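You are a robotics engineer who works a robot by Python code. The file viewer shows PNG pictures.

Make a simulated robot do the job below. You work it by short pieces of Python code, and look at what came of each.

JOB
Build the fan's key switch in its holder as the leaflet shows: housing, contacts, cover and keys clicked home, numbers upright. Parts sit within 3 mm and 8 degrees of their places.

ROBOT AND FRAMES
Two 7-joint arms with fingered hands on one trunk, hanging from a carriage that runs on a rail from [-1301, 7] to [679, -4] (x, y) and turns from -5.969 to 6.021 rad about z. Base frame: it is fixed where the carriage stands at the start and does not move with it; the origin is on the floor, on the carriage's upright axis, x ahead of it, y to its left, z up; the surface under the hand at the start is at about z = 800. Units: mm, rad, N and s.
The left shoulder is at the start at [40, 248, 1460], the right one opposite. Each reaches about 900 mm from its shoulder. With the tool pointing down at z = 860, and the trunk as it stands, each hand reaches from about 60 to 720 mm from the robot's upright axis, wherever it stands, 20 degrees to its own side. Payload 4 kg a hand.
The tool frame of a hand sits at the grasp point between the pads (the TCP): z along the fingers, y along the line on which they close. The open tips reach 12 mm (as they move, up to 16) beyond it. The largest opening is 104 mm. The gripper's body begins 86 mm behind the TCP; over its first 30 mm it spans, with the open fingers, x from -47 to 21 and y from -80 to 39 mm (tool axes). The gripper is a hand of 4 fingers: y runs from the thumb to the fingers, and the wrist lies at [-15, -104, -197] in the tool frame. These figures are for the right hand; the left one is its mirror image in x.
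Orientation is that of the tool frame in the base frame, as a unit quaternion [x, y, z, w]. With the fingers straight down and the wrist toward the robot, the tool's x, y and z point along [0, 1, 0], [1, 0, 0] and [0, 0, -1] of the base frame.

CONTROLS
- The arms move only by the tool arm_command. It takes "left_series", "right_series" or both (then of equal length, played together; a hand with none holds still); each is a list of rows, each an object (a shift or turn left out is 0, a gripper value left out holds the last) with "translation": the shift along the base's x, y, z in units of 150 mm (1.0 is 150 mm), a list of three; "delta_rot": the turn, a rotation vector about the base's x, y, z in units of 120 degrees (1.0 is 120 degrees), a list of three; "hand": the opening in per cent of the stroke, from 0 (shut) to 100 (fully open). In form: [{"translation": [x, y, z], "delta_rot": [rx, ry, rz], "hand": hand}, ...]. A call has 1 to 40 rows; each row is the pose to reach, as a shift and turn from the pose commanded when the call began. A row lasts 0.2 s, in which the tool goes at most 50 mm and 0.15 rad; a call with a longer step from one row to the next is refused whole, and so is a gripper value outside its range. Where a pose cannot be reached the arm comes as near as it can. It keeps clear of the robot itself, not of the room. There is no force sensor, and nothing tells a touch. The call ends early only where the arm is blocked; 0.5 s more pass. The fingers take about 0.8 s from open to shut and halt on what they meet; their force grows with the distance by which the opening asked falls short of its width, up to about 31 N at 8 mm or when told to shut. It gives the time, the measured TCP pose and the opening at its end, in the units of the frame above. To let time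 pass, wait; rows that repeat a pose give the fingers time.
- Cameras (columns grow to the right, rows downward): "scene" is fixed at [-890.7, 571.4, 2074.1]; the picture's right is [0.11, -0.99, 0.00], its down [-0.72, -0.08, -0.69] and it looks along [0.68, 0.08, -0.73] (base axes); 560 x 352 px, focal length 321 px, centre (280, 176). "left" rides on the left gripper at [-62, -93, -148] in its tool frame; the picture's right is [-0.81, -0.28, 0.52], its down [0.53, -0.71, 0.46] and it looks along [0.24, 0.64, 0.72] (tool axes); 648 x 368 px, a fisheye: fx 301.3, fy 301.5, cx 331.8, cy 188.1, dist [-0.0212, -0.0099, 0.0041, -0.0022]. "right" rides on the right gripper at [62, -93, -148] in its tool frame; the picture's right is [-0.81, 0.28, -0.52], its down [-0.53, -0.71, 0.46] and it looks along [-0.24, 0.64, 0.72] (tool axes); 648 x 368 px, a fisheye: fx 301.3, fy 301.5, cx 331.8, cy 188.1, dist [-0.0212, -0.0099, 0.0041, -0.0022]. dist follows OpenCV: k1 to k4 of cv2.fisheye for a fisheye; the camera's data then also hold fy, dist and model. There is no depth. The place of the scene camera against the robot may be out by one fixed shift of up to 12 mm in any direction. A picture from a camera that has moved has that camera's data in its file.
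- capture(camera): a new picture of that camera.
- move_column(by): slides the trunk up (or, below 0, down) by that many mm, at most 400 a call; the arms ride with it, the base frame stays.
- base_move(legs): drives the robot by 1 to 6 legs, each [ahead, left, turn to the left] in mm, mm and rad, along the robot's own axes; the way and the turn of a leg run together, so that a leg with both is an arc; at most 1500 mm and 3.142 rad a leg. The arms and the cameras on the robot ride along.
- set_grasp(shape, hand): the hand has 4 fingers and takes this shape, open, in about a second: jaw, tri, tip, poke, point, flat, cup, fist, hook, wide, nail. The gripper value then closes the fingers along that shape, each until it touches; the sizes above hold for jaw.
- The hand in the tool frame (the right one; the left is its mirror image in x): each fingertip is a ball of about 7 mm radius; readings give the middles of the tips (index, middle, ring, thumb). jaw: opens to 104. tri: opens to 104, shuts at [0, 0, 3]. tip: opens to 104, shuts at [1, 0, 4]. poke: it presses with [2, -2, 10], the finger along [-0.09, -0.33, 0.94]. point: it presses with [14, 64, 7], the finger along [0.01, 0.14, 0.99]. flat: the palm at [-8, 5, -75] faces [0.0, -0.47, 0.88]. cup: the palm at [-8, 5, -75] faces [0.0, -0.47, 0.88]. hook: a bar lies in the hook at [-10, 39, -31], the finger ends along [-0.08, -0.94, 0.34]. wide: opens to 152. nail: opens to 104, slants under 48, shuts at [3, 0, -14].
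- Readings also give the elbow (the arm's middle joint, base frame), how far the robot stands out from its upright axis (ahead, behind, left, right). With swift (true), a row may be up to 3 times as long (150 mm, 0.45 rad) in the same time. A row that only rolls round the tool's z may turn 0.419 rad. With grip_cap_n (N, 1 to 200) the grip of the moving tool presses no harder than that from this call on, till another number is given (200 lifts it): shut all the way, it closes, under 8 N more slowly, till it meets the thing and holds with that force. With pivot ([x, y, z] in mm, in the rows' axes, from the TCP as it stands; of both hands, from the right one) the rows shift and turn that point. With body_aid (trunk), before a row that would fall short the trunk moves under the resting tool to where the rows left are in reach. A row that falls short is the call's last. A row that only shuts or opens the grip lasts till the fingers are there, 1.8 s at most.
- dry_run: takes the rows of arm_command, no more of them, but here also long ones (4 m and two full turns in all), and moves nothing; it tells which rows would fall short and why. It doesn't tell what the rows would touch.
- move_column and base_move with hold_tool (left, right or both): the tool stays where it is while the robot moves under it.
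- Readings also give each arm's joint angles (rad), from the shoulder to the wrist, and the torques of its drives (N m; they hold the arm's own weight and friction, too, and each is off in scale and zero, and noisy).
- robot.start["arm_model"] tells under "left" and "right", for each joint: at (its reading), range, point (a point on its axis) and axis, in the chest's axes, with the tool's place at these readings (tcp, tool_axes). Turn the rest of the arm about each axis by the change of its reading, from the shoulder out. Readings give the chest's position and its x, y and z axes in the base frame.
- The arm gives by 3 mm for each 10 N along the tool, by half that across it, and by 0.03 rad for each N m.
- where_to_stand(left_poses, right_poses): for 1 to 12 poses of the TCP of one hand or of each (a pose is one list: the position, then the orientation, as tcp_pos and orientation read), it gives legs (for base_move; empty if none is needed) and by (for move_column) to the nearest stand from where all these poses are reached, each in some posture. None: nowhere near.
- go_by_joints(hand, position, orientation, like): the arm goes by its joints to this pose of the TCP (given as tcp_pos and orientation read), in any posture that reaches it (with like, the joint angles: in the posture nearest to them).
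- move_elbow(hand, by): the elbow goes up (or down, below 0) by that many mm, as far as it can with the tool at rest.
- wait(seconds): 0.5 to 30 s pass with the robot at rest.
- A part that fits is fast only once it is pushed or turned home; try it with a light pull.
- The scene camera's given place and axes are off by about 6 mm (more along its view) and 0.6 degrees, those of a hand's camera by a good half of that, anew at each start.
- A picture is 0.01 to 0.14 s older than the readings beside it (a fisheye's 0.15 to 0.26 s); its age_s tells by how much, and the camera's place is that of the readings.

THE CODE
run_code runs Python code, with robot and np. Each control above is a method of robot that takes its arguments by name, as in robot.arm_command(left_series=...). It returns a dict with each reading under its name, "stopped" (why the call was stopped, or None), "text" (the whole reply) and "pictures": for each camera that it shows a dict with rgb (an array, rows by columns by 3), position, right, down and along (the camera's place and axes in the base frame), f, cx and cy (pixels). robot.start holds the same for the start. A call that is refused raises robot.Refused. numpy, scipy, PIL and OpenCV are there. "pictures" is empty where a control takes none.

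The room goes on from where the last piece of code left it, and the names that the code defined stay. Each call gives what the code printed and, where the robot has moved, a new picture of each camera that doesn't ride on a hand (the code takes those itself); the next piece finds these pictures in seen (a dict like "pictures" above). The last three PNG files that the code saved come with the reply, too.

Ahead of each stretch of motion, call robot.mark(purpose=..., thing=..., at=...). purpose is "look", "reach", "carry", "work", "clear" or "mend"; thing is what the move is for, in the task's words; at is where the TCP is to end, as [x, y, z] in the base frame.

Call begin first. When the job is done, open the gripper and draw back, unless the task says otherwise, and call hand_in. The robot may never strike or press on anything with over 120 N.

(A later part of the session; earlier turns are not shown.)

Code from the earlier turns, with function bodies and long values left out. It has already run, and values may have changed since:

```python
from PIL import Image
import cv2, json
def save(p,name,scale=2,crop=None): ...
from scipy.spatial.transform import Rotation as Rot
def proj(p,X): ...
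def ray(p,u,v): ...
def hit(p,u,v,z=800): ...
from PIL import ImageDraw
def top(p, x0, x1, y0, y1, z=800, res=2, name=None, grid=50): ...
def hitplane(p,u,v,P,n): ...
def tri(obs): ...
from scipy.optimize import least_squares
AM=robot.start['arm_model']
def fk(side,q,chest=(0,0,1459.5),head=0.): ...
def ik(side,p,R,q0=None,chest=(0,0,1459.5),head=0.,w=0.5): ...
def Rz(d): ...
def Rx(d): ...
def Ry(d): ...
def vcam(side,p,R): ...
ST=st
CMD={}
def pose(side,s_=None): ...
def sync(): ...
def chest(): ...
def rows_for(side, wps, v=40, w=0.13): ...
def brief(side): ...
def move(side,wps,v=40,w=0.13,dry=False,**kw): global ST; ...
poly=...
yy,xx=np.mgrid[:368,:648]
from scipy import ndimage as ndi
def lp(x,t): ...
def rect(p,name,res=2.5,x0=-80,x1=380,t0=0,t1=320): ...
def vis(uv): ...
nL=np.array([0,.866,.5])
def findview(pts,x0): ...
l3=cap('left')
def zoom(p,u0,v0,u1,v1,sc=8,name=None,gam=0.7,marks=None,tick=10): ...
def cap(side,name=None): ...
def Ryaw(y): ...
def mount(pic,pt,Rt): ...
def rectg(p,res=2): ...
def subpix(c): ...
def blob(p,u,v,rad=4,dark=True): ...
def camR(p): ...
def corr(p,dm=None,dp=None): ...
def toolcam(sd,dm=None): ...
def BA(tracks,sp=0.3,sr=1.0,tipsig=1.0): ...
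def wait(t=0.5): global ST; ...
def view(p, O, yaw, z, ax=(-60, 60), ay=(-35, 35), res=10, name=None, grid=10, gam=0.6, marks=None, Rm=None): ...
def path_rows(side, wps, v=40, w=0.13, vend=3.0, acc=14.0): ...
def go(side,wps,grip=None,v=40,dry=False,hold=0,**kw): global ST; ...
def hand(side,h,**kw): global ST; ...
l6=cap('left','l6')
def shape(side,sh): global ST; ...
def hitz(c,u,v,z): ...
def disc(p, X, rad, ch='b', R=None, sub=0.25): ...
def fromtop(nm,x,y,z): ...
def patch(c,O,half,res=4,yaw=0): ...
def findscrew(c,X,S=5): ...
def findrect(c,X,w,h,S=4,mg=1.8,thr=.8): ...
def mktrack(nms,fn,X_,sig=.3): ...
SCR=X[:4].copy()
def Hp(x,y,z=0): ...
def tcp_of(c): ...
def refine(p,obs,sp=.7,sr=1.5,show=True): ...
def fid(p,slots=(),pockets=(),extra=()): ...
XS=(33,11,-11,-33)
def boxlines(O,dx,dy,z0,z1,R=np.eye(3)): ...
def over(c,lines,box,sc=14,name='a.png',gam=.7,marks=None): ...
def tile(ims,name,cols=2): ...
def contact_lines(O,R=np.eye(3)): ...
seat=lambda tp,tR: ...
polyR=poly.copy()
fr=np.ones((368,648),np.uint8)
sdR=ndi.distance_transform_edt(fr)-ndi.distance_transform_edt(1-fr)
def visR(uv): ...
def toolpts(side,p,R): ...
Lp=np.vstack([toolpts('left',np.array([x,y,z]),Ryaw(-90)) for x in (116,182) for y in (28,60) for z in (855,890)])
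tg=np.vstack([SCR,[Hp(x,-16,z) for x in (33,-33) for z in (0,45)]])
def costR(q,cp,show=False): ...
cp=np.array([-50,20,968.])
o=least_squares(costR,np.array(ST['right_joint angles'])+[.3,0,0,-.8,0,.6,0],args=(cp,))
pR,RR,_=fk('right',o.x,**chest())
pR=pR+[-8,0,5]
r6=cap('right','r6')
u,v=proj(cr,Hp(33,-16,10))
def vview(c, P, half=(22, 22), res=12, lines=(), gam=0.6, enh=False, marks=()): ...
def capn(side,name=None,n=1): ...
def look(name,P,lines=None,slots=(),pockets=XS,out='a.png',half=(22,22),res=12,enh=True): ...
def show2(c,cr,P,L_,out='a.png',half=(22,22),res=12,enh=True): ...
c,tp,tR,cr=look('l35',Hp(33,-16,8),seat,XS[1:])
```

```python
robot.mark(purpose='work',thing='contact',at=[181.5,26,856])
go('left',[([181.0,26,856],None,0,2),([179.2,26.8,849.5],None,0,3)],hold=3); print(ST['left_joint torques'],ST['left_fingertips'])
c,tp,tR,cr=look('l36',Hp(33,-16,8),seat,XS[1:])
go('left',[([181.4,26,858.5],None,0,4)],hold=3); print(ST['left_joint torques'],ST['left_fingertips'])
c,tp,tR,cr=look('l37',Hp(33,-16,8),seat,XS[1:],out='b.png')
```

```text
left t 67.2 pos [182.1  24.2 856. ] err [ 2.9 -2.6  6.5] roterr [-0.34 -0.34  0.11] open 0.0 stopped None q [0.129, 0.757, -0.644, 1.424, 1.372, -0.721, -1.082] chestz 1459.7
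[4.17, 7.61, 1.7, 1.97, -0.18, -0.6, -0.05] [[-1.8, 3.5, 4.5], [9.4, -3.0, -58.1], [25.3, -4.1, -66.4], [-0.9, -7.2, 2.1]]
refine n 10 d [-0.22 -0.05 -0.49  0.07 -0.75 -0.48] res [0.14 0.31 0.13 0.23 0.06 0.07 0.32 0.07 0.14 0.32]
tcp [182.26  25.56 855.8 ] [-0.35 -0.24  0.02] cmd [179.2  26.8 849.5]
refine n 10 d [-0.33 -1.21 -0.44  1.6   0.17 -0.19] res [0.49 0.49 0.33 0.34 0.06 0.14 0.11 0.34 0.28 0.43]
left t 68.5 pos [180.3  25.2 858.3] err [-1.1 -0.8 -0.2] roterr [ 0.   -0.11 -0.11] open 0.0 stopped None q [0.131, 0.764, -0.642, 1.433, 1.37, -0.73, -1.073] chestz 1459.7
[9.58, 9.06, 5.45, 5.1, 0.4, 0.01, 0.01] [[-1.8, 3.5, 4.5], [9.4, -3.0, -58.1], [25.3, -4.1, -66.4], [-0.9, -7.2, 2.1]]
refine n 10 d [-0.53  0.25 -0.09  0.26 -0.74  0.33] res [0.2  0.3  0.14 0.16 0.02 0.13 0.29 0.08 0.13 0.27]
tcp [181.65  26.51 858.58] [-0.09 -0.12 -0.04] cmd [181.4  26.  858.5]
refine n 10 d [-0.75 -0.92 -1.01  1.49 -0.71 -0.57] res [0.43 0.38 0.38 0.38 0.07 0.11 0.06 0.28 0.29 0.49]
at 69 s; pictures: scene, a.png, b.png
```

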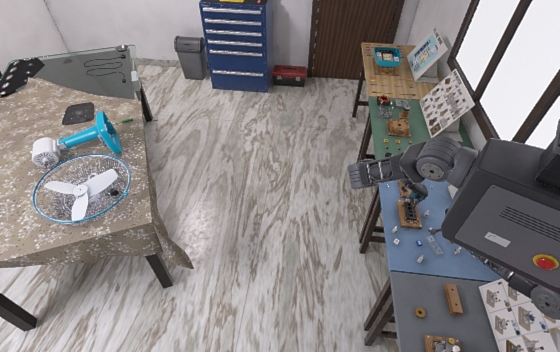

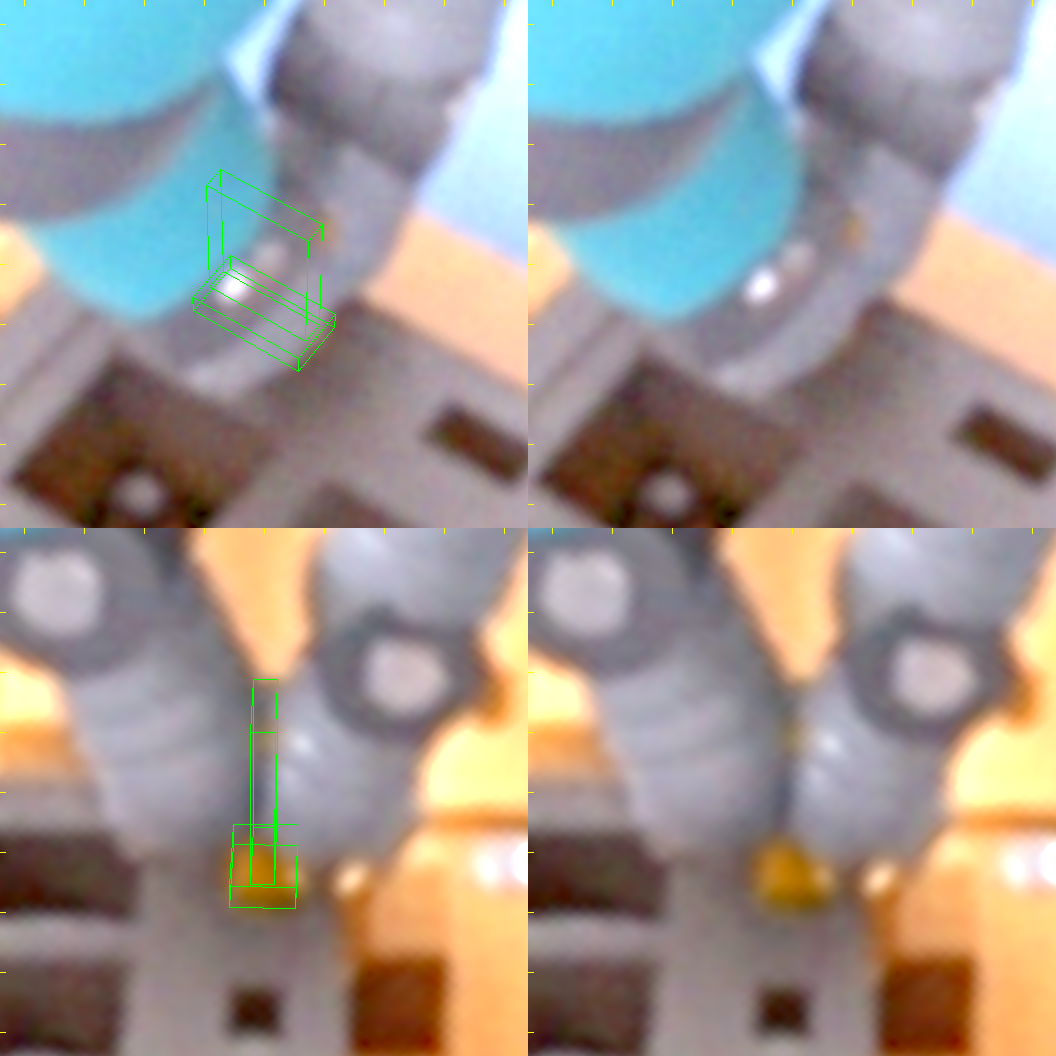

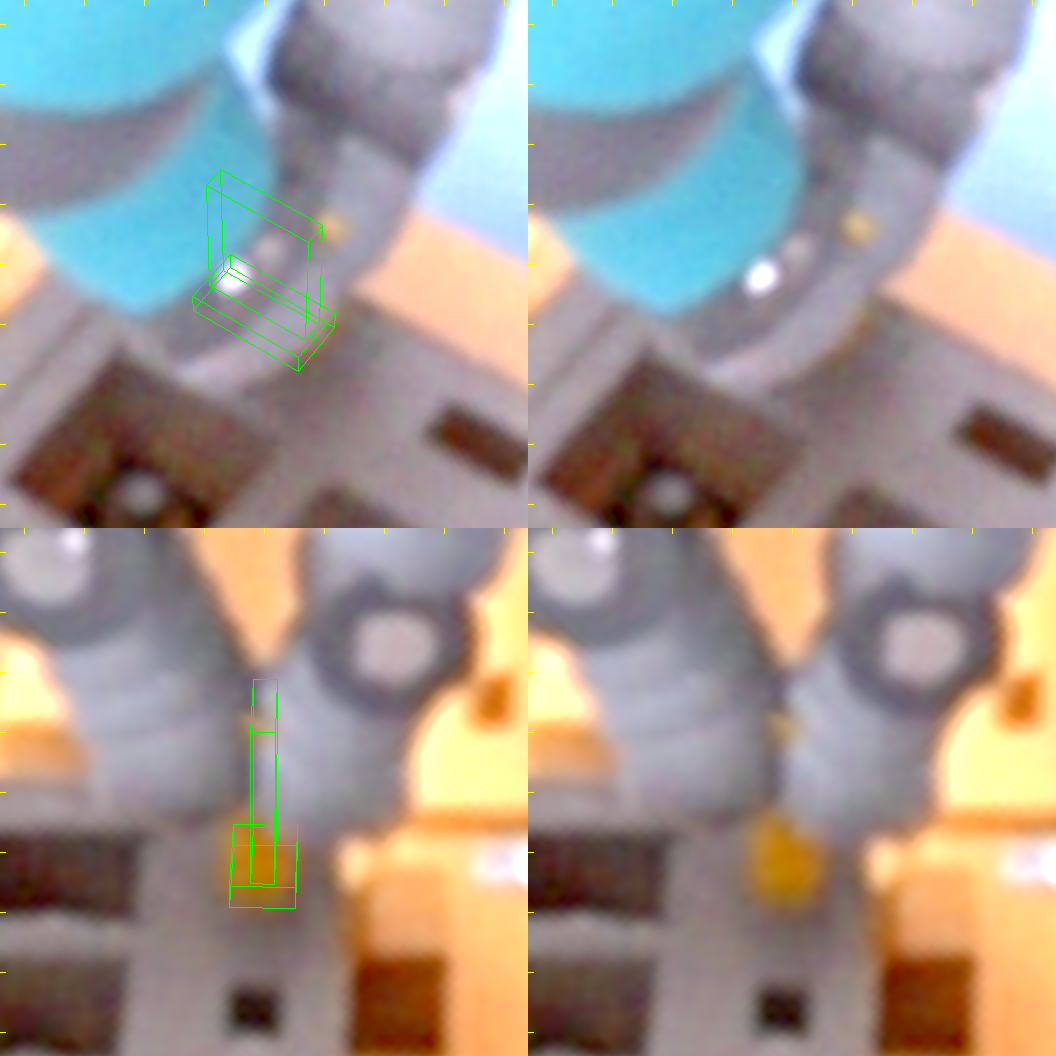

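```python
go('left',[([181.6,25.6,860.5],None,0,3)],hold=3); print(ST['left_joint torques'],ST['left_fingertips'])
c,tp,tR,cr=look('l38',Hp(33,-16,8),seat,XS[1:],out='b.png')
```

```text
left t 69.4 pos [181.5  25.8 862.1] err [-0.1  0.2  1.6] roterr [ 0.   -0.11 -0.11] open 0.0 stopped None q [0.131, 0.768, -0.642, 1.44, 1.367, -0.731, -1.065] chestz 1459.7
[9.53, 8.35, 5.48, 4.77, 0.38, 0.08, -0.02] [[-1.8, 3.5, 4.5], [9.4, -3.0, -58.1], [25.3, -4.1, -66.4], [-0.9, -7.2, 2.1]]
refine n 10 d [ 0.68 -0.07 -0.8   0.63  0.47  0.06] res [0.25 0.22 0.15 0.18 0.03 0.06 0.29 0.08 0.16 0.33]
tcp [181.76  26.05 860.73] [-0.08 -0.15 -0.01] cmd [181.6  25.6 860.5]
refine n 10 d [-1.   -0.86 -0.94  1.2  -0.64 -0.7 ] res [0.58 0.39 0.4  0.28 0.09 0.16 0.09 0.32 0.39 0.45]
at 69 s; pictures: scene, b.png
```

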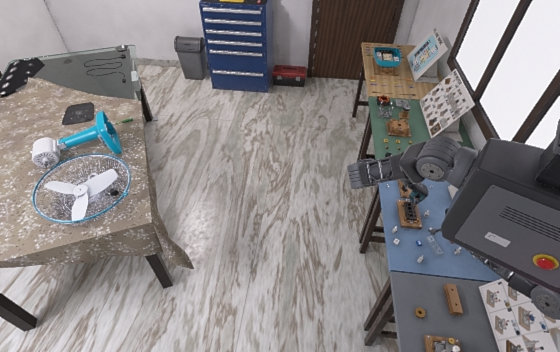

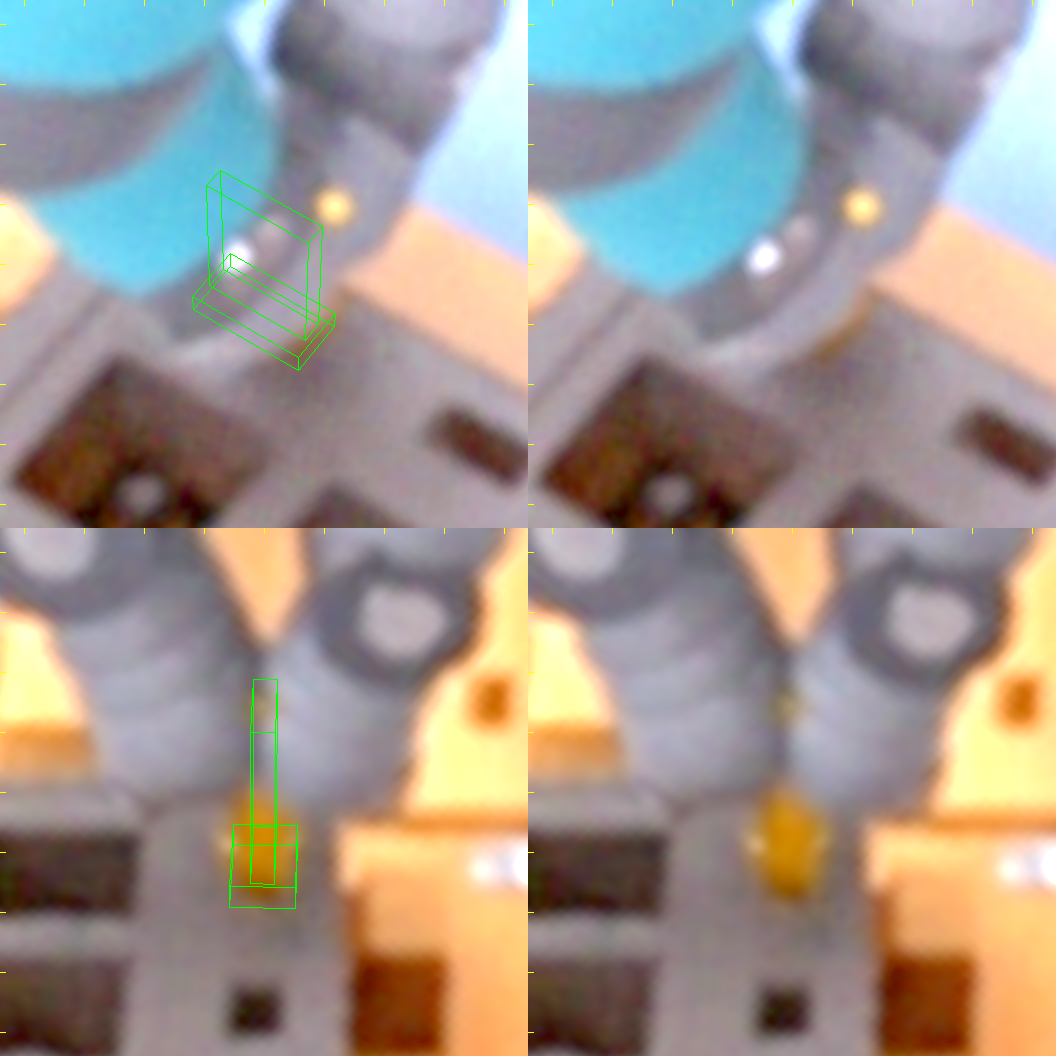

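```python
def rect2(p,x0,x1,t0,t1,res,gam=.6):
    xs=np.arange(x1,x0,-1/res); ts=np.arange(t1,t0,-1/res); XX,TT=np.meshgrid(xs,ts)
    uv=proj(p,np.stack([XX,-192-TT*.5,803+TT*.866],-1)).astype(np.float32)
    im=np.clip(cv2.remap(p['rgb'].astype(np.float32)/255,uv[...,0],uv[...,1],cv2.INTER_LANCZOS4),0,1); im=np.clip(im/np.percentile(im,99),0,1)
    return Image.fromarray((im**gam*255).astype(np.uint8))
zoom(l6,460,35,610,115,8,'a.png',gam=.5)
tile([rect2(l3,45,125,215,280,12)],'b.png',1)
tile([rect2(l3,-50,35,205,280,12)],'c.png',1)
```

```text
at 69 s; pictures: a.png, b.png, c.png
```

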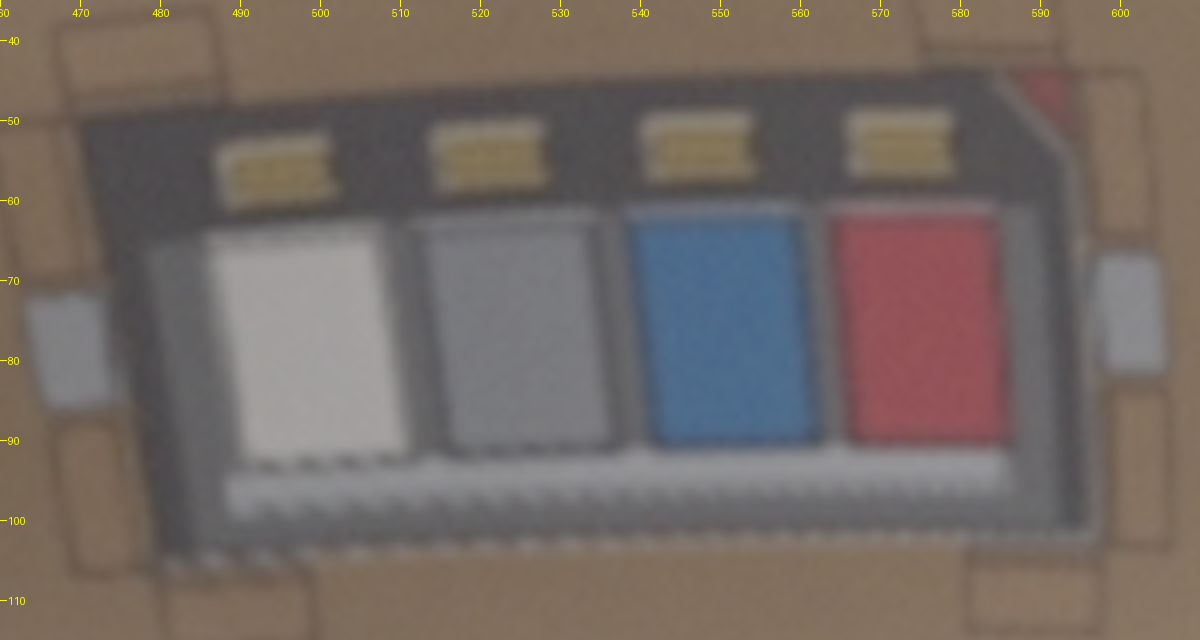

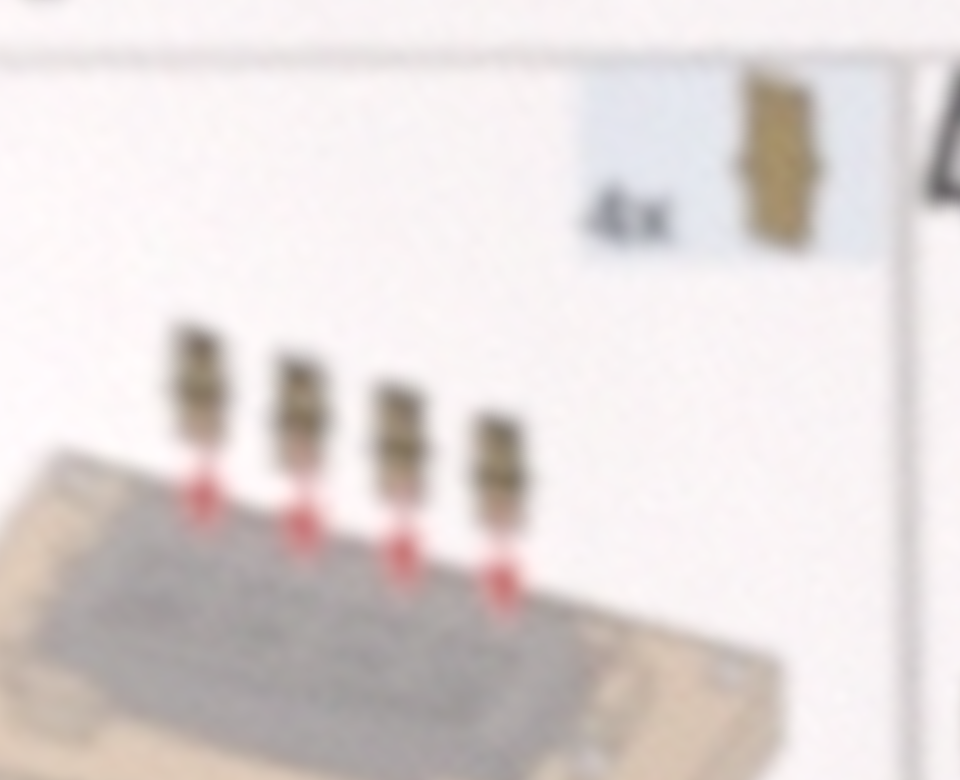

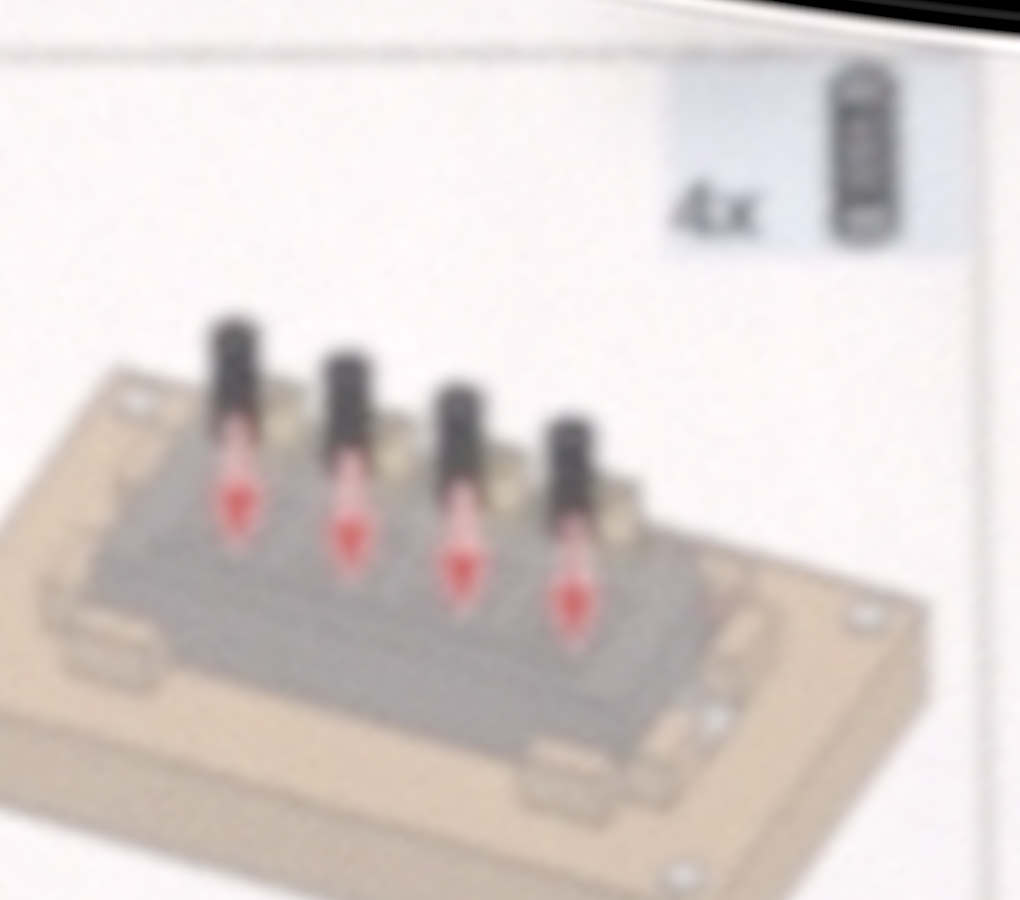

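```python
robot.mark(purpose='mend',thing='contact',at=[181.5,26,856])
go('left',[([181.5,25.5,892],None,0,10),([181.3,25.2,871],None,0,8)],hold=3,grip_cap_n=22); print(ST['left_joint torques'],ST['left_fingertips'])
c,tp,tR,cr=look('l39',Hp(33,-16,8),lambda tp,tR:contact_lines(tp+[.5,2.6,.5])+boxlines(Hp(33,-16),8.4,4.6,0,0),XS[1:],out='b.png')
```

```text
left t 71.5 pos [180.9  25.8 870.5] err [-0.4  0.6 -0.5] roterr [ 0.11 -0.11 -0.11] open 0.0 stopped None q [0.126, 0.787, -0.637, 1.478, 1.354, -0.74, -1.03] chestz 1459.7
[9.45, 8.15, 5.63, 5.26, 0.48, 0.23, 0.0] [[-2.2, 2.4, 4.6], [9.4, -3.0, -58.1], [25.3, -4.1, -66.4], [-0.9, -7.2, 2.1]]
refine n 10 d [ 0.44 -0.37  0.36  0.81 -0.11 -0.96] res [0.24 0.29 0.19 0.13 0.06 0.11 0.24 0.07 0.11 0.22]
tcp [181.52  25.77 871.55] [-0.04 -0.11 -0.05] cmd [181.3  25.2 871. ]
refine n 10 d [-0.93 -0.91 -0.99  1.08 -0.58 -0.58] res [0.55 0.4  0.45 0.23 0.14 0.25 0.11 0.17 0.24 0.41]
at 72 s; pictures: scene, b.png
```

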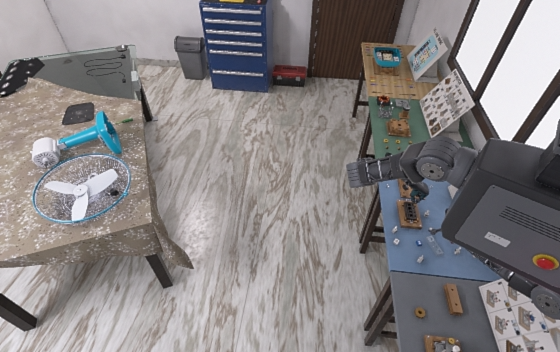

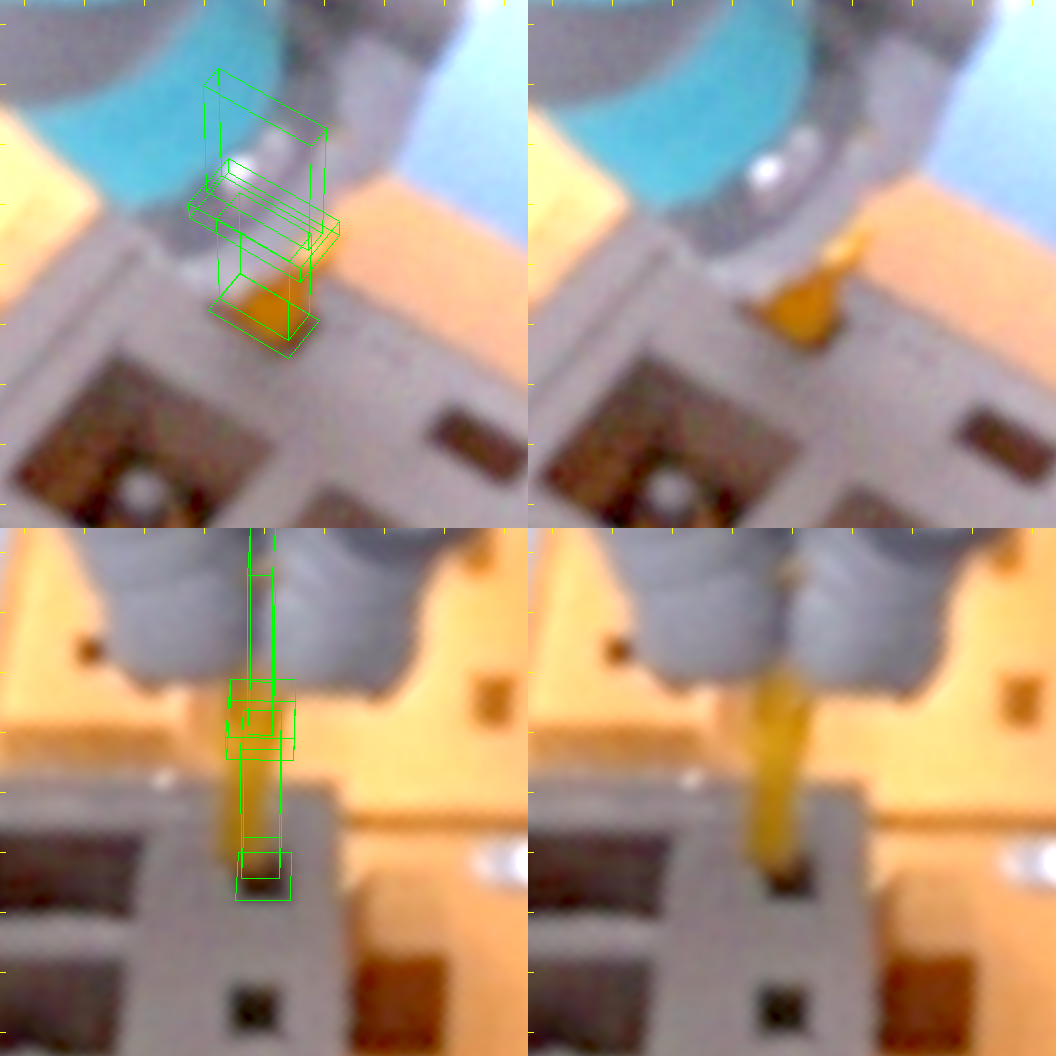

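```python
robot.mark(purpose='work',thing='contact',at=[181.5,26,855])
Rc=Rx(-3.5)@Ryaw(-90)
go('left',[([181.2,25.2,870.5],Rc,0,6),([181.2,25.2,857],None,0,3)],hold=3); print(ST['left_joint torques'],ST['left_fingertips'])
c,tp,tR,cr=look('l40',Hp(33,-16,8),seat,XS[1:],out='a.png')
```

```text
left t 73.8 pos [182.   25.9 858.6] err [0.8 0.7 1.6] roterr [ 0.29 -0.11  0.12] open 0.0 stopped None q [0.105, 0.754, -0.607, 1.412, 1.463, -0.717, -1.178] chestz 1459.7
[9.1, 8.28, 4.79, 5.21, 0.42, 0.18, -0.01] [[-2.2, 2.4, 4.6], [9.4, -3.0, -58.1], [25.3, -4.1, -66.4], [-0.9, -7.2, 2.1]]
refine n 10 d [ 0.98 -0.69 -0.6   0.36  0.26 -1.4 ] res [0.17 0.37 0.11 0.15 0.03 0.07 0.31 0.1  0.13 0.24]
tcp [182.03  25.56 858.13] [ 0.24  0.04 -0.13] cmd [181.2  25.2 857. ]
refine n 10 d [-0.96 -0.95 -1.06  1.   -0.71 -0.66] res [0.52 0.36 0.34 0.33 0.09 0.1  0.08 0.19 0.37 0.44]
at 74 s; pictures: scene, a.png
```

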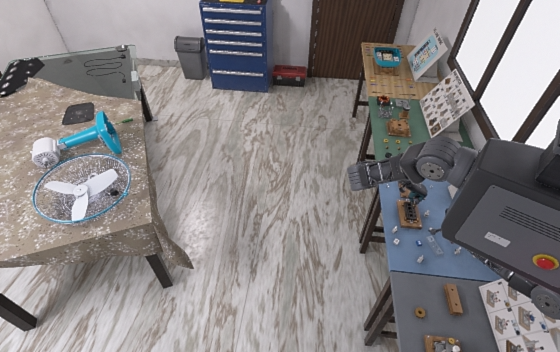

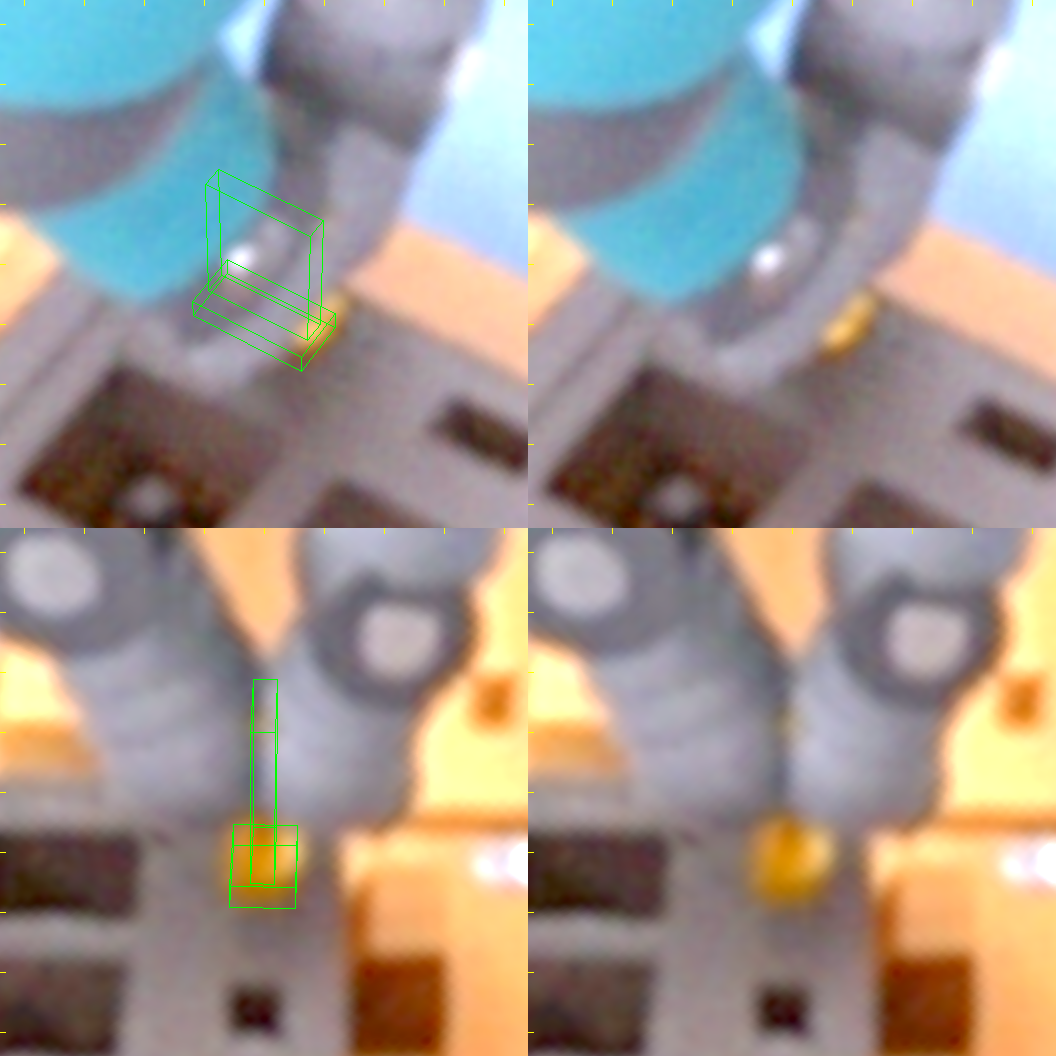

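```python
go('left',[([177.0,26.8,844.5],None,0,2.5)],hold=3); print(ST['left_joint torques'],ST['left_fingertips'])
c,tp,tR,cr=look('l41',Hp(33,-16,8),seat,XS[1:],out='a.png')
go('left',[([181.2,25.2,856],None,0,4)],hold=3); print(ST['left_joint torques'],ST['left_fingertips'])
c,tp,tR,cr=look('l42',Hp(33,-16,8),seat,XS[1:],out='b.png')
```

```text
left t 75.7 pos [183.   24.4 854.1] err [ 6.  -2.4  9.6] roterr [-0.17 -0.34  0.13] open 0.0 stopped None q [0.098, 0.745, -0.602, 1.401, 1.471, -0.705, -1.201] chestz 1459.8
[2.62, 7.17, 0.1, -0.12, -0.96, -0.14, -0.19] [[-2.2, 2.4, 4.6], [9.4, -3.0, -58.1], [25.3, -4.1, -66.4], [0.6, -7.8, 1.9]]
refine n 10 d [ 1.01  0.15  0.37  0.62  0.48 -0.02] res [0.36 0.21 0.13 0.22 0.13 0.1  0.22 0.08 0.19 0.3 ]
tcp [182.35  25.61 854.74] [-0.18 -0.38  0.11] cmd [177.   26.8 844.5]
refine n 9 d [-1.4  -2.25 -0.29  0.84  0.06  0.4 ] res [0.4  0.5  0.33 0.04 0.14 0.37 0.34 0.41 0.35]
left t 77.2 pos [181.9  24.6 855.6] err [ 0.7 -0.6 -0.4] roterr [0.18 0.   0.11] open 0.0 stopped None q [0.099, 0.75, -0.602, 1.408, 1.466, -0.712, -1.189] chestz 1459.7
[8.08, 7.93, 4.34, 4.66, 0.45, -0.34, 0.03] [[-2.2, 2.4, 4.6], [9.4, -3.0, -58.1], [25.3, -4.1, -66.4], [0.6, -7.8, 1.9]]
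refine n 10 d [ 0.95  1.47 -0.71 -0.43  0.57 -0.48] res [0.24 0.23 0.17 0.17 0.05 0.14 0.39 0.06 0.25 0.26]
tcp [181.98  25.79 856.69] [ 0.01 -0.19  0.01] cmd [181.2  25.2 856. ]
refine n 10 d [-0.52 -1.27 -1.18  1.87 -0.58 -0.23] res [0.45 0.29 0.4  0.3  0.11 0.13 0.03 0.34 0.23 0.41]
at 77 s; pictures: scene, a.png, b.png
```

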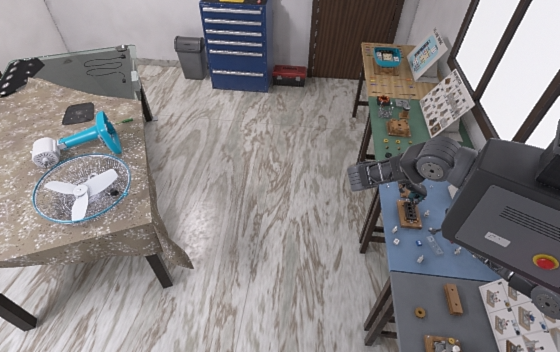

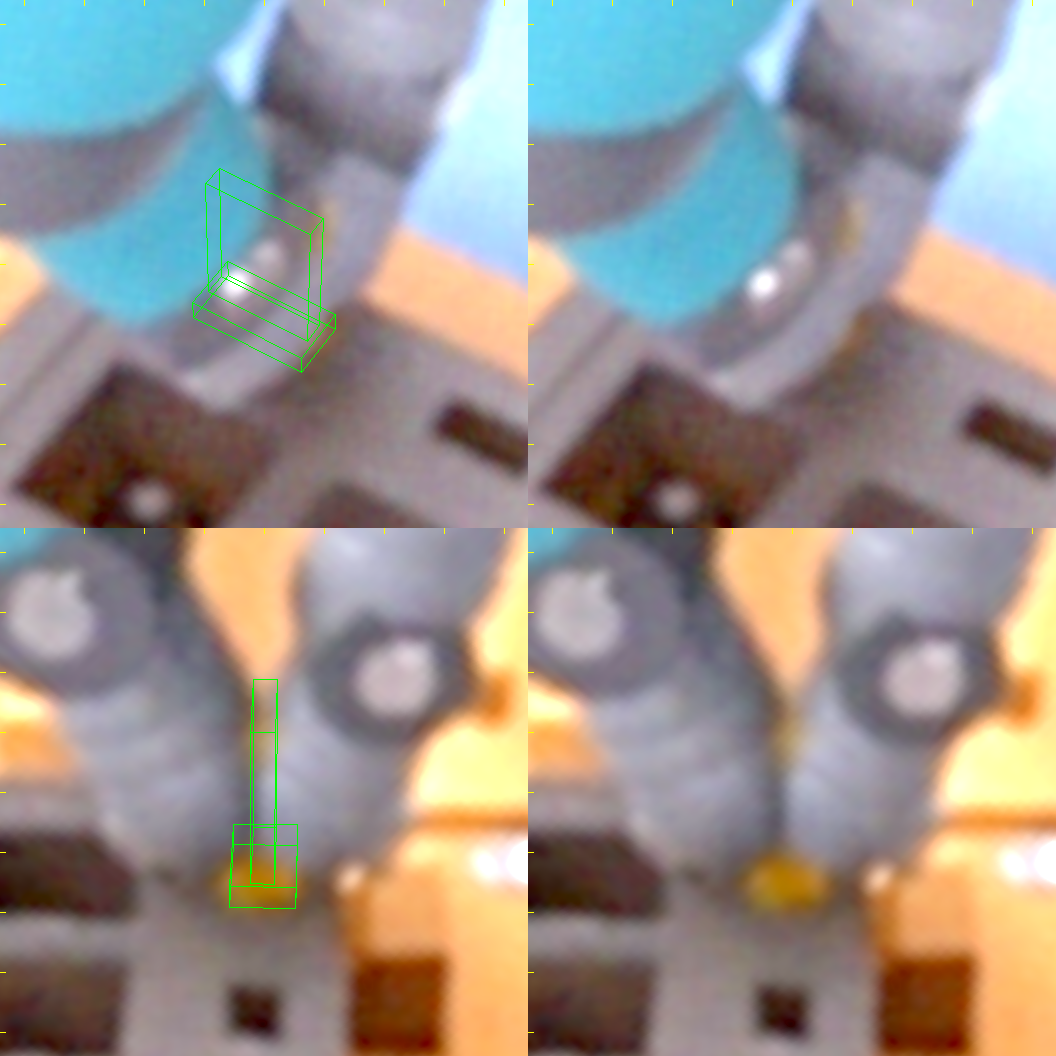

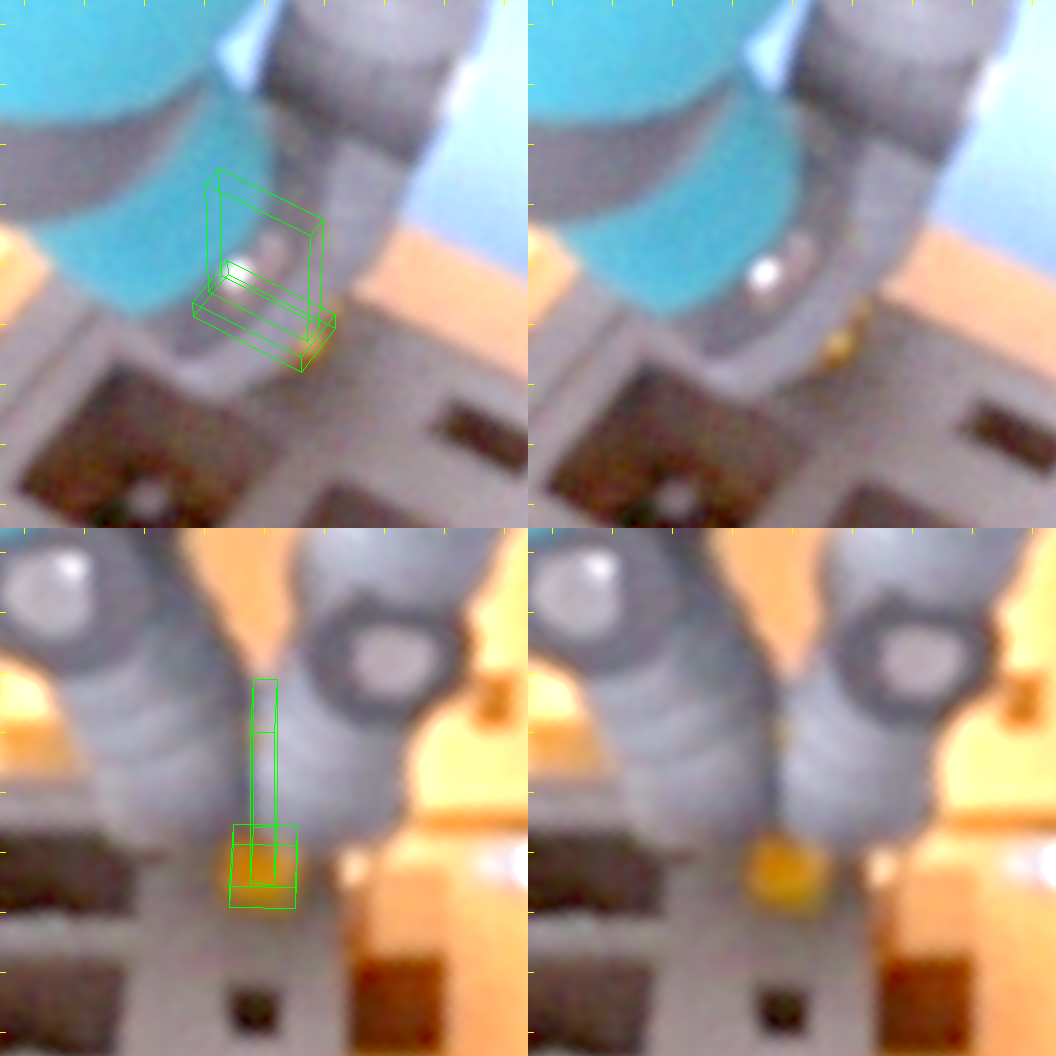

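```python
def jac(side,q):
    p0,R0_,_=fk(side,q,**chest()); J=np.zeros((6,7))
    for i in range(7):
        d=np.array(q,float); d[i]+=1e-5; p,R,_=fk(side,d,**chest()); J[:3,i]=(p-p0)/1e-2; J[3:,i]=Rot.from_matrix(R@R0_.T).as_rotvec()/1e-5
    return J
J=jac('left',ST['left_joint angles'])
def force(t,t0): return np.linalg.lstsq(J[:3].T,np.array(t)-t0,rcond=None)[0]
t0=np.array([9.6,8.2,5.3,5.0,.45,.15,0])
for t in ([2.62,7.17,0.1,-0.12,-0.96,-0.14,-0.19],[4.17,7.61,1.7,1.97,-0.18,-0.6,-0.05],[5.82,7.57,2.24,1.66,-0.55,0.02,-0.14],[6.86,6.85,3.41,3.77,0.38,-0.31,-0.03]): print(force(t,t0))
go('left',[([181.4,25.2,858.7],None,0,3)],hold=3); print(ST['left_joint torques'],force(ST['left_joint torques'],t0))
c,tp,tR,cr=look('l43',Hp(33,-16,8),seat,XS[1:],out='b.png')
```

```text
[  0.14  -1.49 -19.07]
[ -2.25   0.54 -10.09]
[  1.08  -1.44 -12.5 ]
[-1.29 -1.28 -5.83]
left t 78.1 pos [181.3  26.1 858.6] err [-0.1  0.9 -0.1] roterr [ 0.18 -0.12 -0.11] open 0.0 stopped None q [0.101, 0.756, -0.602, 1.417, 1.463, -0.716, -1.178] chestz 1459.7
[9.51, 8.78, 5.48, 5.63, 0.53, 0.1, 0.01] [-1.42  1.59  3.13]
refine n 10 d [ 0.86 -0.55 -0.29  0.78  0.51 -0.87] res [0.25 0.27 0.19 0.15 0.11 0.11 0.32 0.05 0.14 0.22]
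tcp [181.64  25.79 858.47] [ 0.03 -0.05 -0.05] cmd [181.4  25.2 858.7]
refine n 10 d [-0.58 -1.15 -1.2   1.62 -0.56 -0.46] res [0.49 0.37 0.43 0.28 0.06 0.16 0.07 0.21 0.29 0.4 ]
at 78 s; pictures: scene, b.png
```

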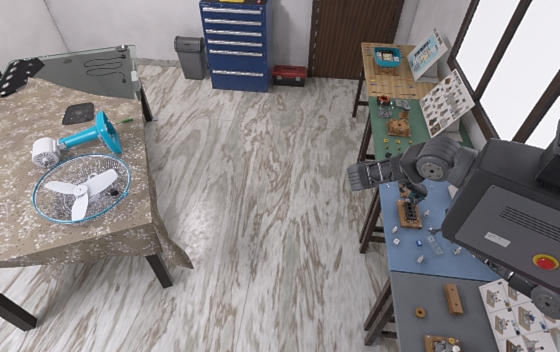

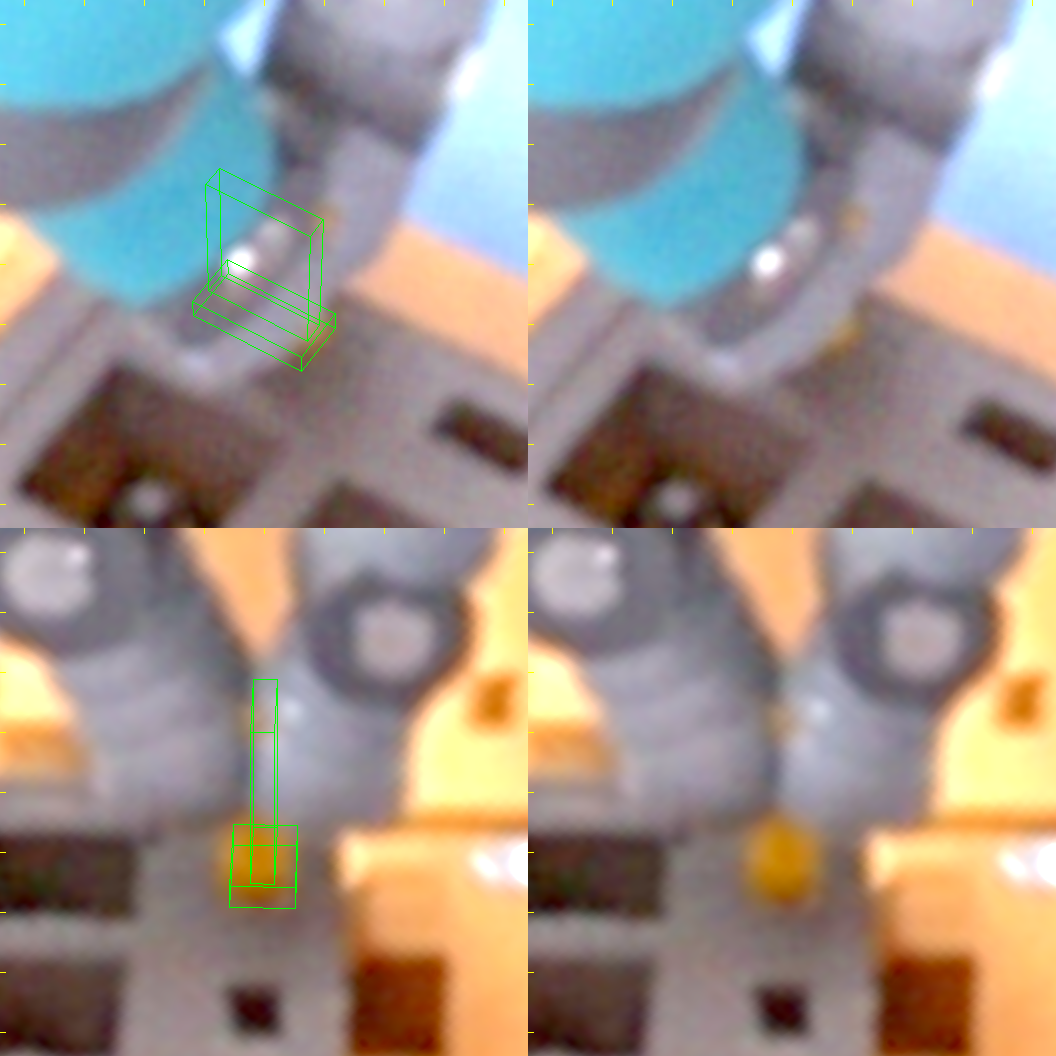

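```python
go('left',[([181.6,25.0,861.2],None,0,3)],hold=3); print(ST['left_joint torques'],force(ST['left_joint torques'],t0))
c,tp,tR,cr=look('l44',Hp(33,-16,8),seat,XS[1:],out='b.png')
```

```text
left t 79.0 pos [181.7  24.7 861.7] err [ 0.1 -0.3  0.5] roterr [ 0.06 -0.   -0.  ] open 0.0 stopped None q [0.099, 0.763, -0.602, 1.428, 1.459, -0.717, -1.168] chestz 1459.7
[9.74, 8.51, 5.21, 4.98, 0.5, 0.18, -0.02] [-0.04  0.4   0.43]
refine n 10 d [-0.52 -0.11 -0.62  0.75 -0.34 -0.01] res [0.33 0.16 0.24 0.22 0.14 0.05 0.35 0.09 0.1  0.26]
tcp [181.65  25.52 862.01] [ 0.15 -0.05 -0.03] cmd [181.6  25.  861.2]
refine n 10 d [-0.5  -1.24 -1.42  1.46 -0.45 -0.42] res [0.53 0.33 0.45 0.21 0.06 0.23 0.1  0.22 0.29 0.39]
at 79 s; pictures: scene, b.png
```

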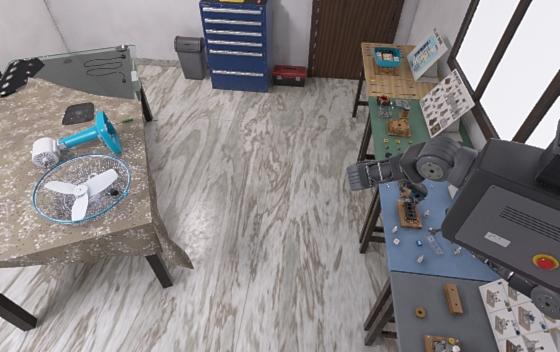

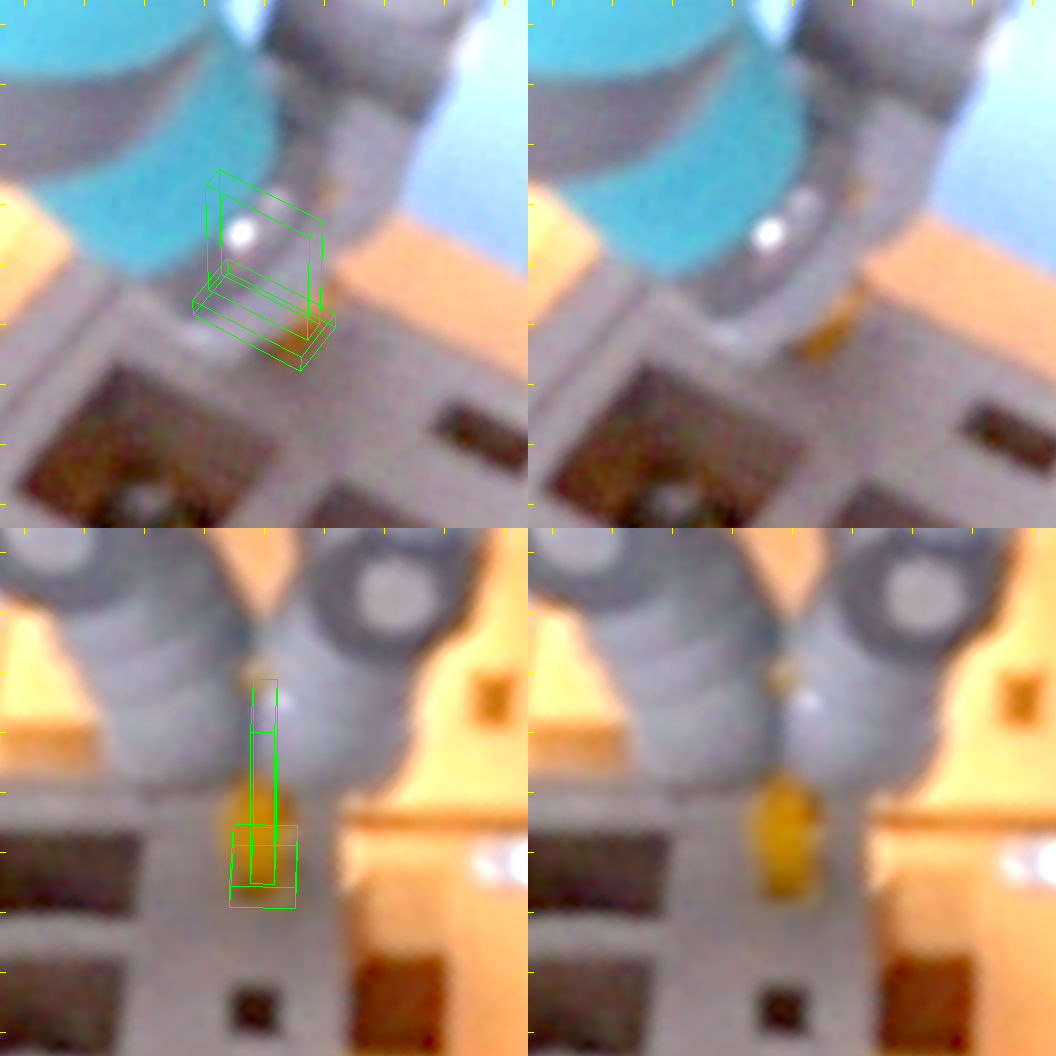

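```python
robot.mark(purpose='mend',thing='contact',at=[181.5,25,890])
go('left',[([181.6,25.0,861.3],None,0,3)],hold=2,grip_cap_n=1.5); print(ST['left_fingertips'])
go('left',[([181.6,25.0,865.5],None,0,3)],hold=3); print(ST['left_fingertips'])
c,tp,tR,cr=look('l45',Hp(33,-16,8),seat,XS[1:],out='b.png')
```

```text
left t 80.1 pos [181.8  24.8 861.6] err [ 0.2 -0.2  0.3] roterr [ 0.18 -0.23 -0.11] open 0.0 stopped None q [0.099, 0.763, -0.602, 1.428, 1.459, -0.717, -1.168] chestz 1459.7
[[-2.2, 2.4, 4.6], [8.9, -2.8, -56.3], [24.9, -5.6, -63.0], [0.1, -11.6, 3.0]]
left t 81.2 pos [181.9  25.6 865.1] err [ 0.3  0.6 -0.4] roterr [ 0.18 -0.23 -0.11] open 0.0 stopped None q [0.099, 0.77, -0.6, 1.44, 1.454, -0.721, -1.155] chestz 1459.7
[[-2.9, 4.0, 3.9], [8.6, -3.8, -50.6], [25.3, -6.7, -59.1], [0.0, -10.6, 2.9]]
refine n 10 d [ 0.98  1.39 -1.19 -0.69  0.64 -0.99] res [0.29 0.25 0.18 0.1  0.07 0.13 0.38 0.06 0.22 0.26]
tcp [182.45  25.79 866.58] [ 0.14 -0.15 -0.02] cmd [181.6  25.  865.5]
refine n 10 d [-0.55 -1.35 -1.31  1.63 -0.55 -0.42] res [0.49 0.35 0.34 0.2  0.04 0.16 0.26 0.13 0.32 0.36]
at 81 s; pictures: scene, b.png
```

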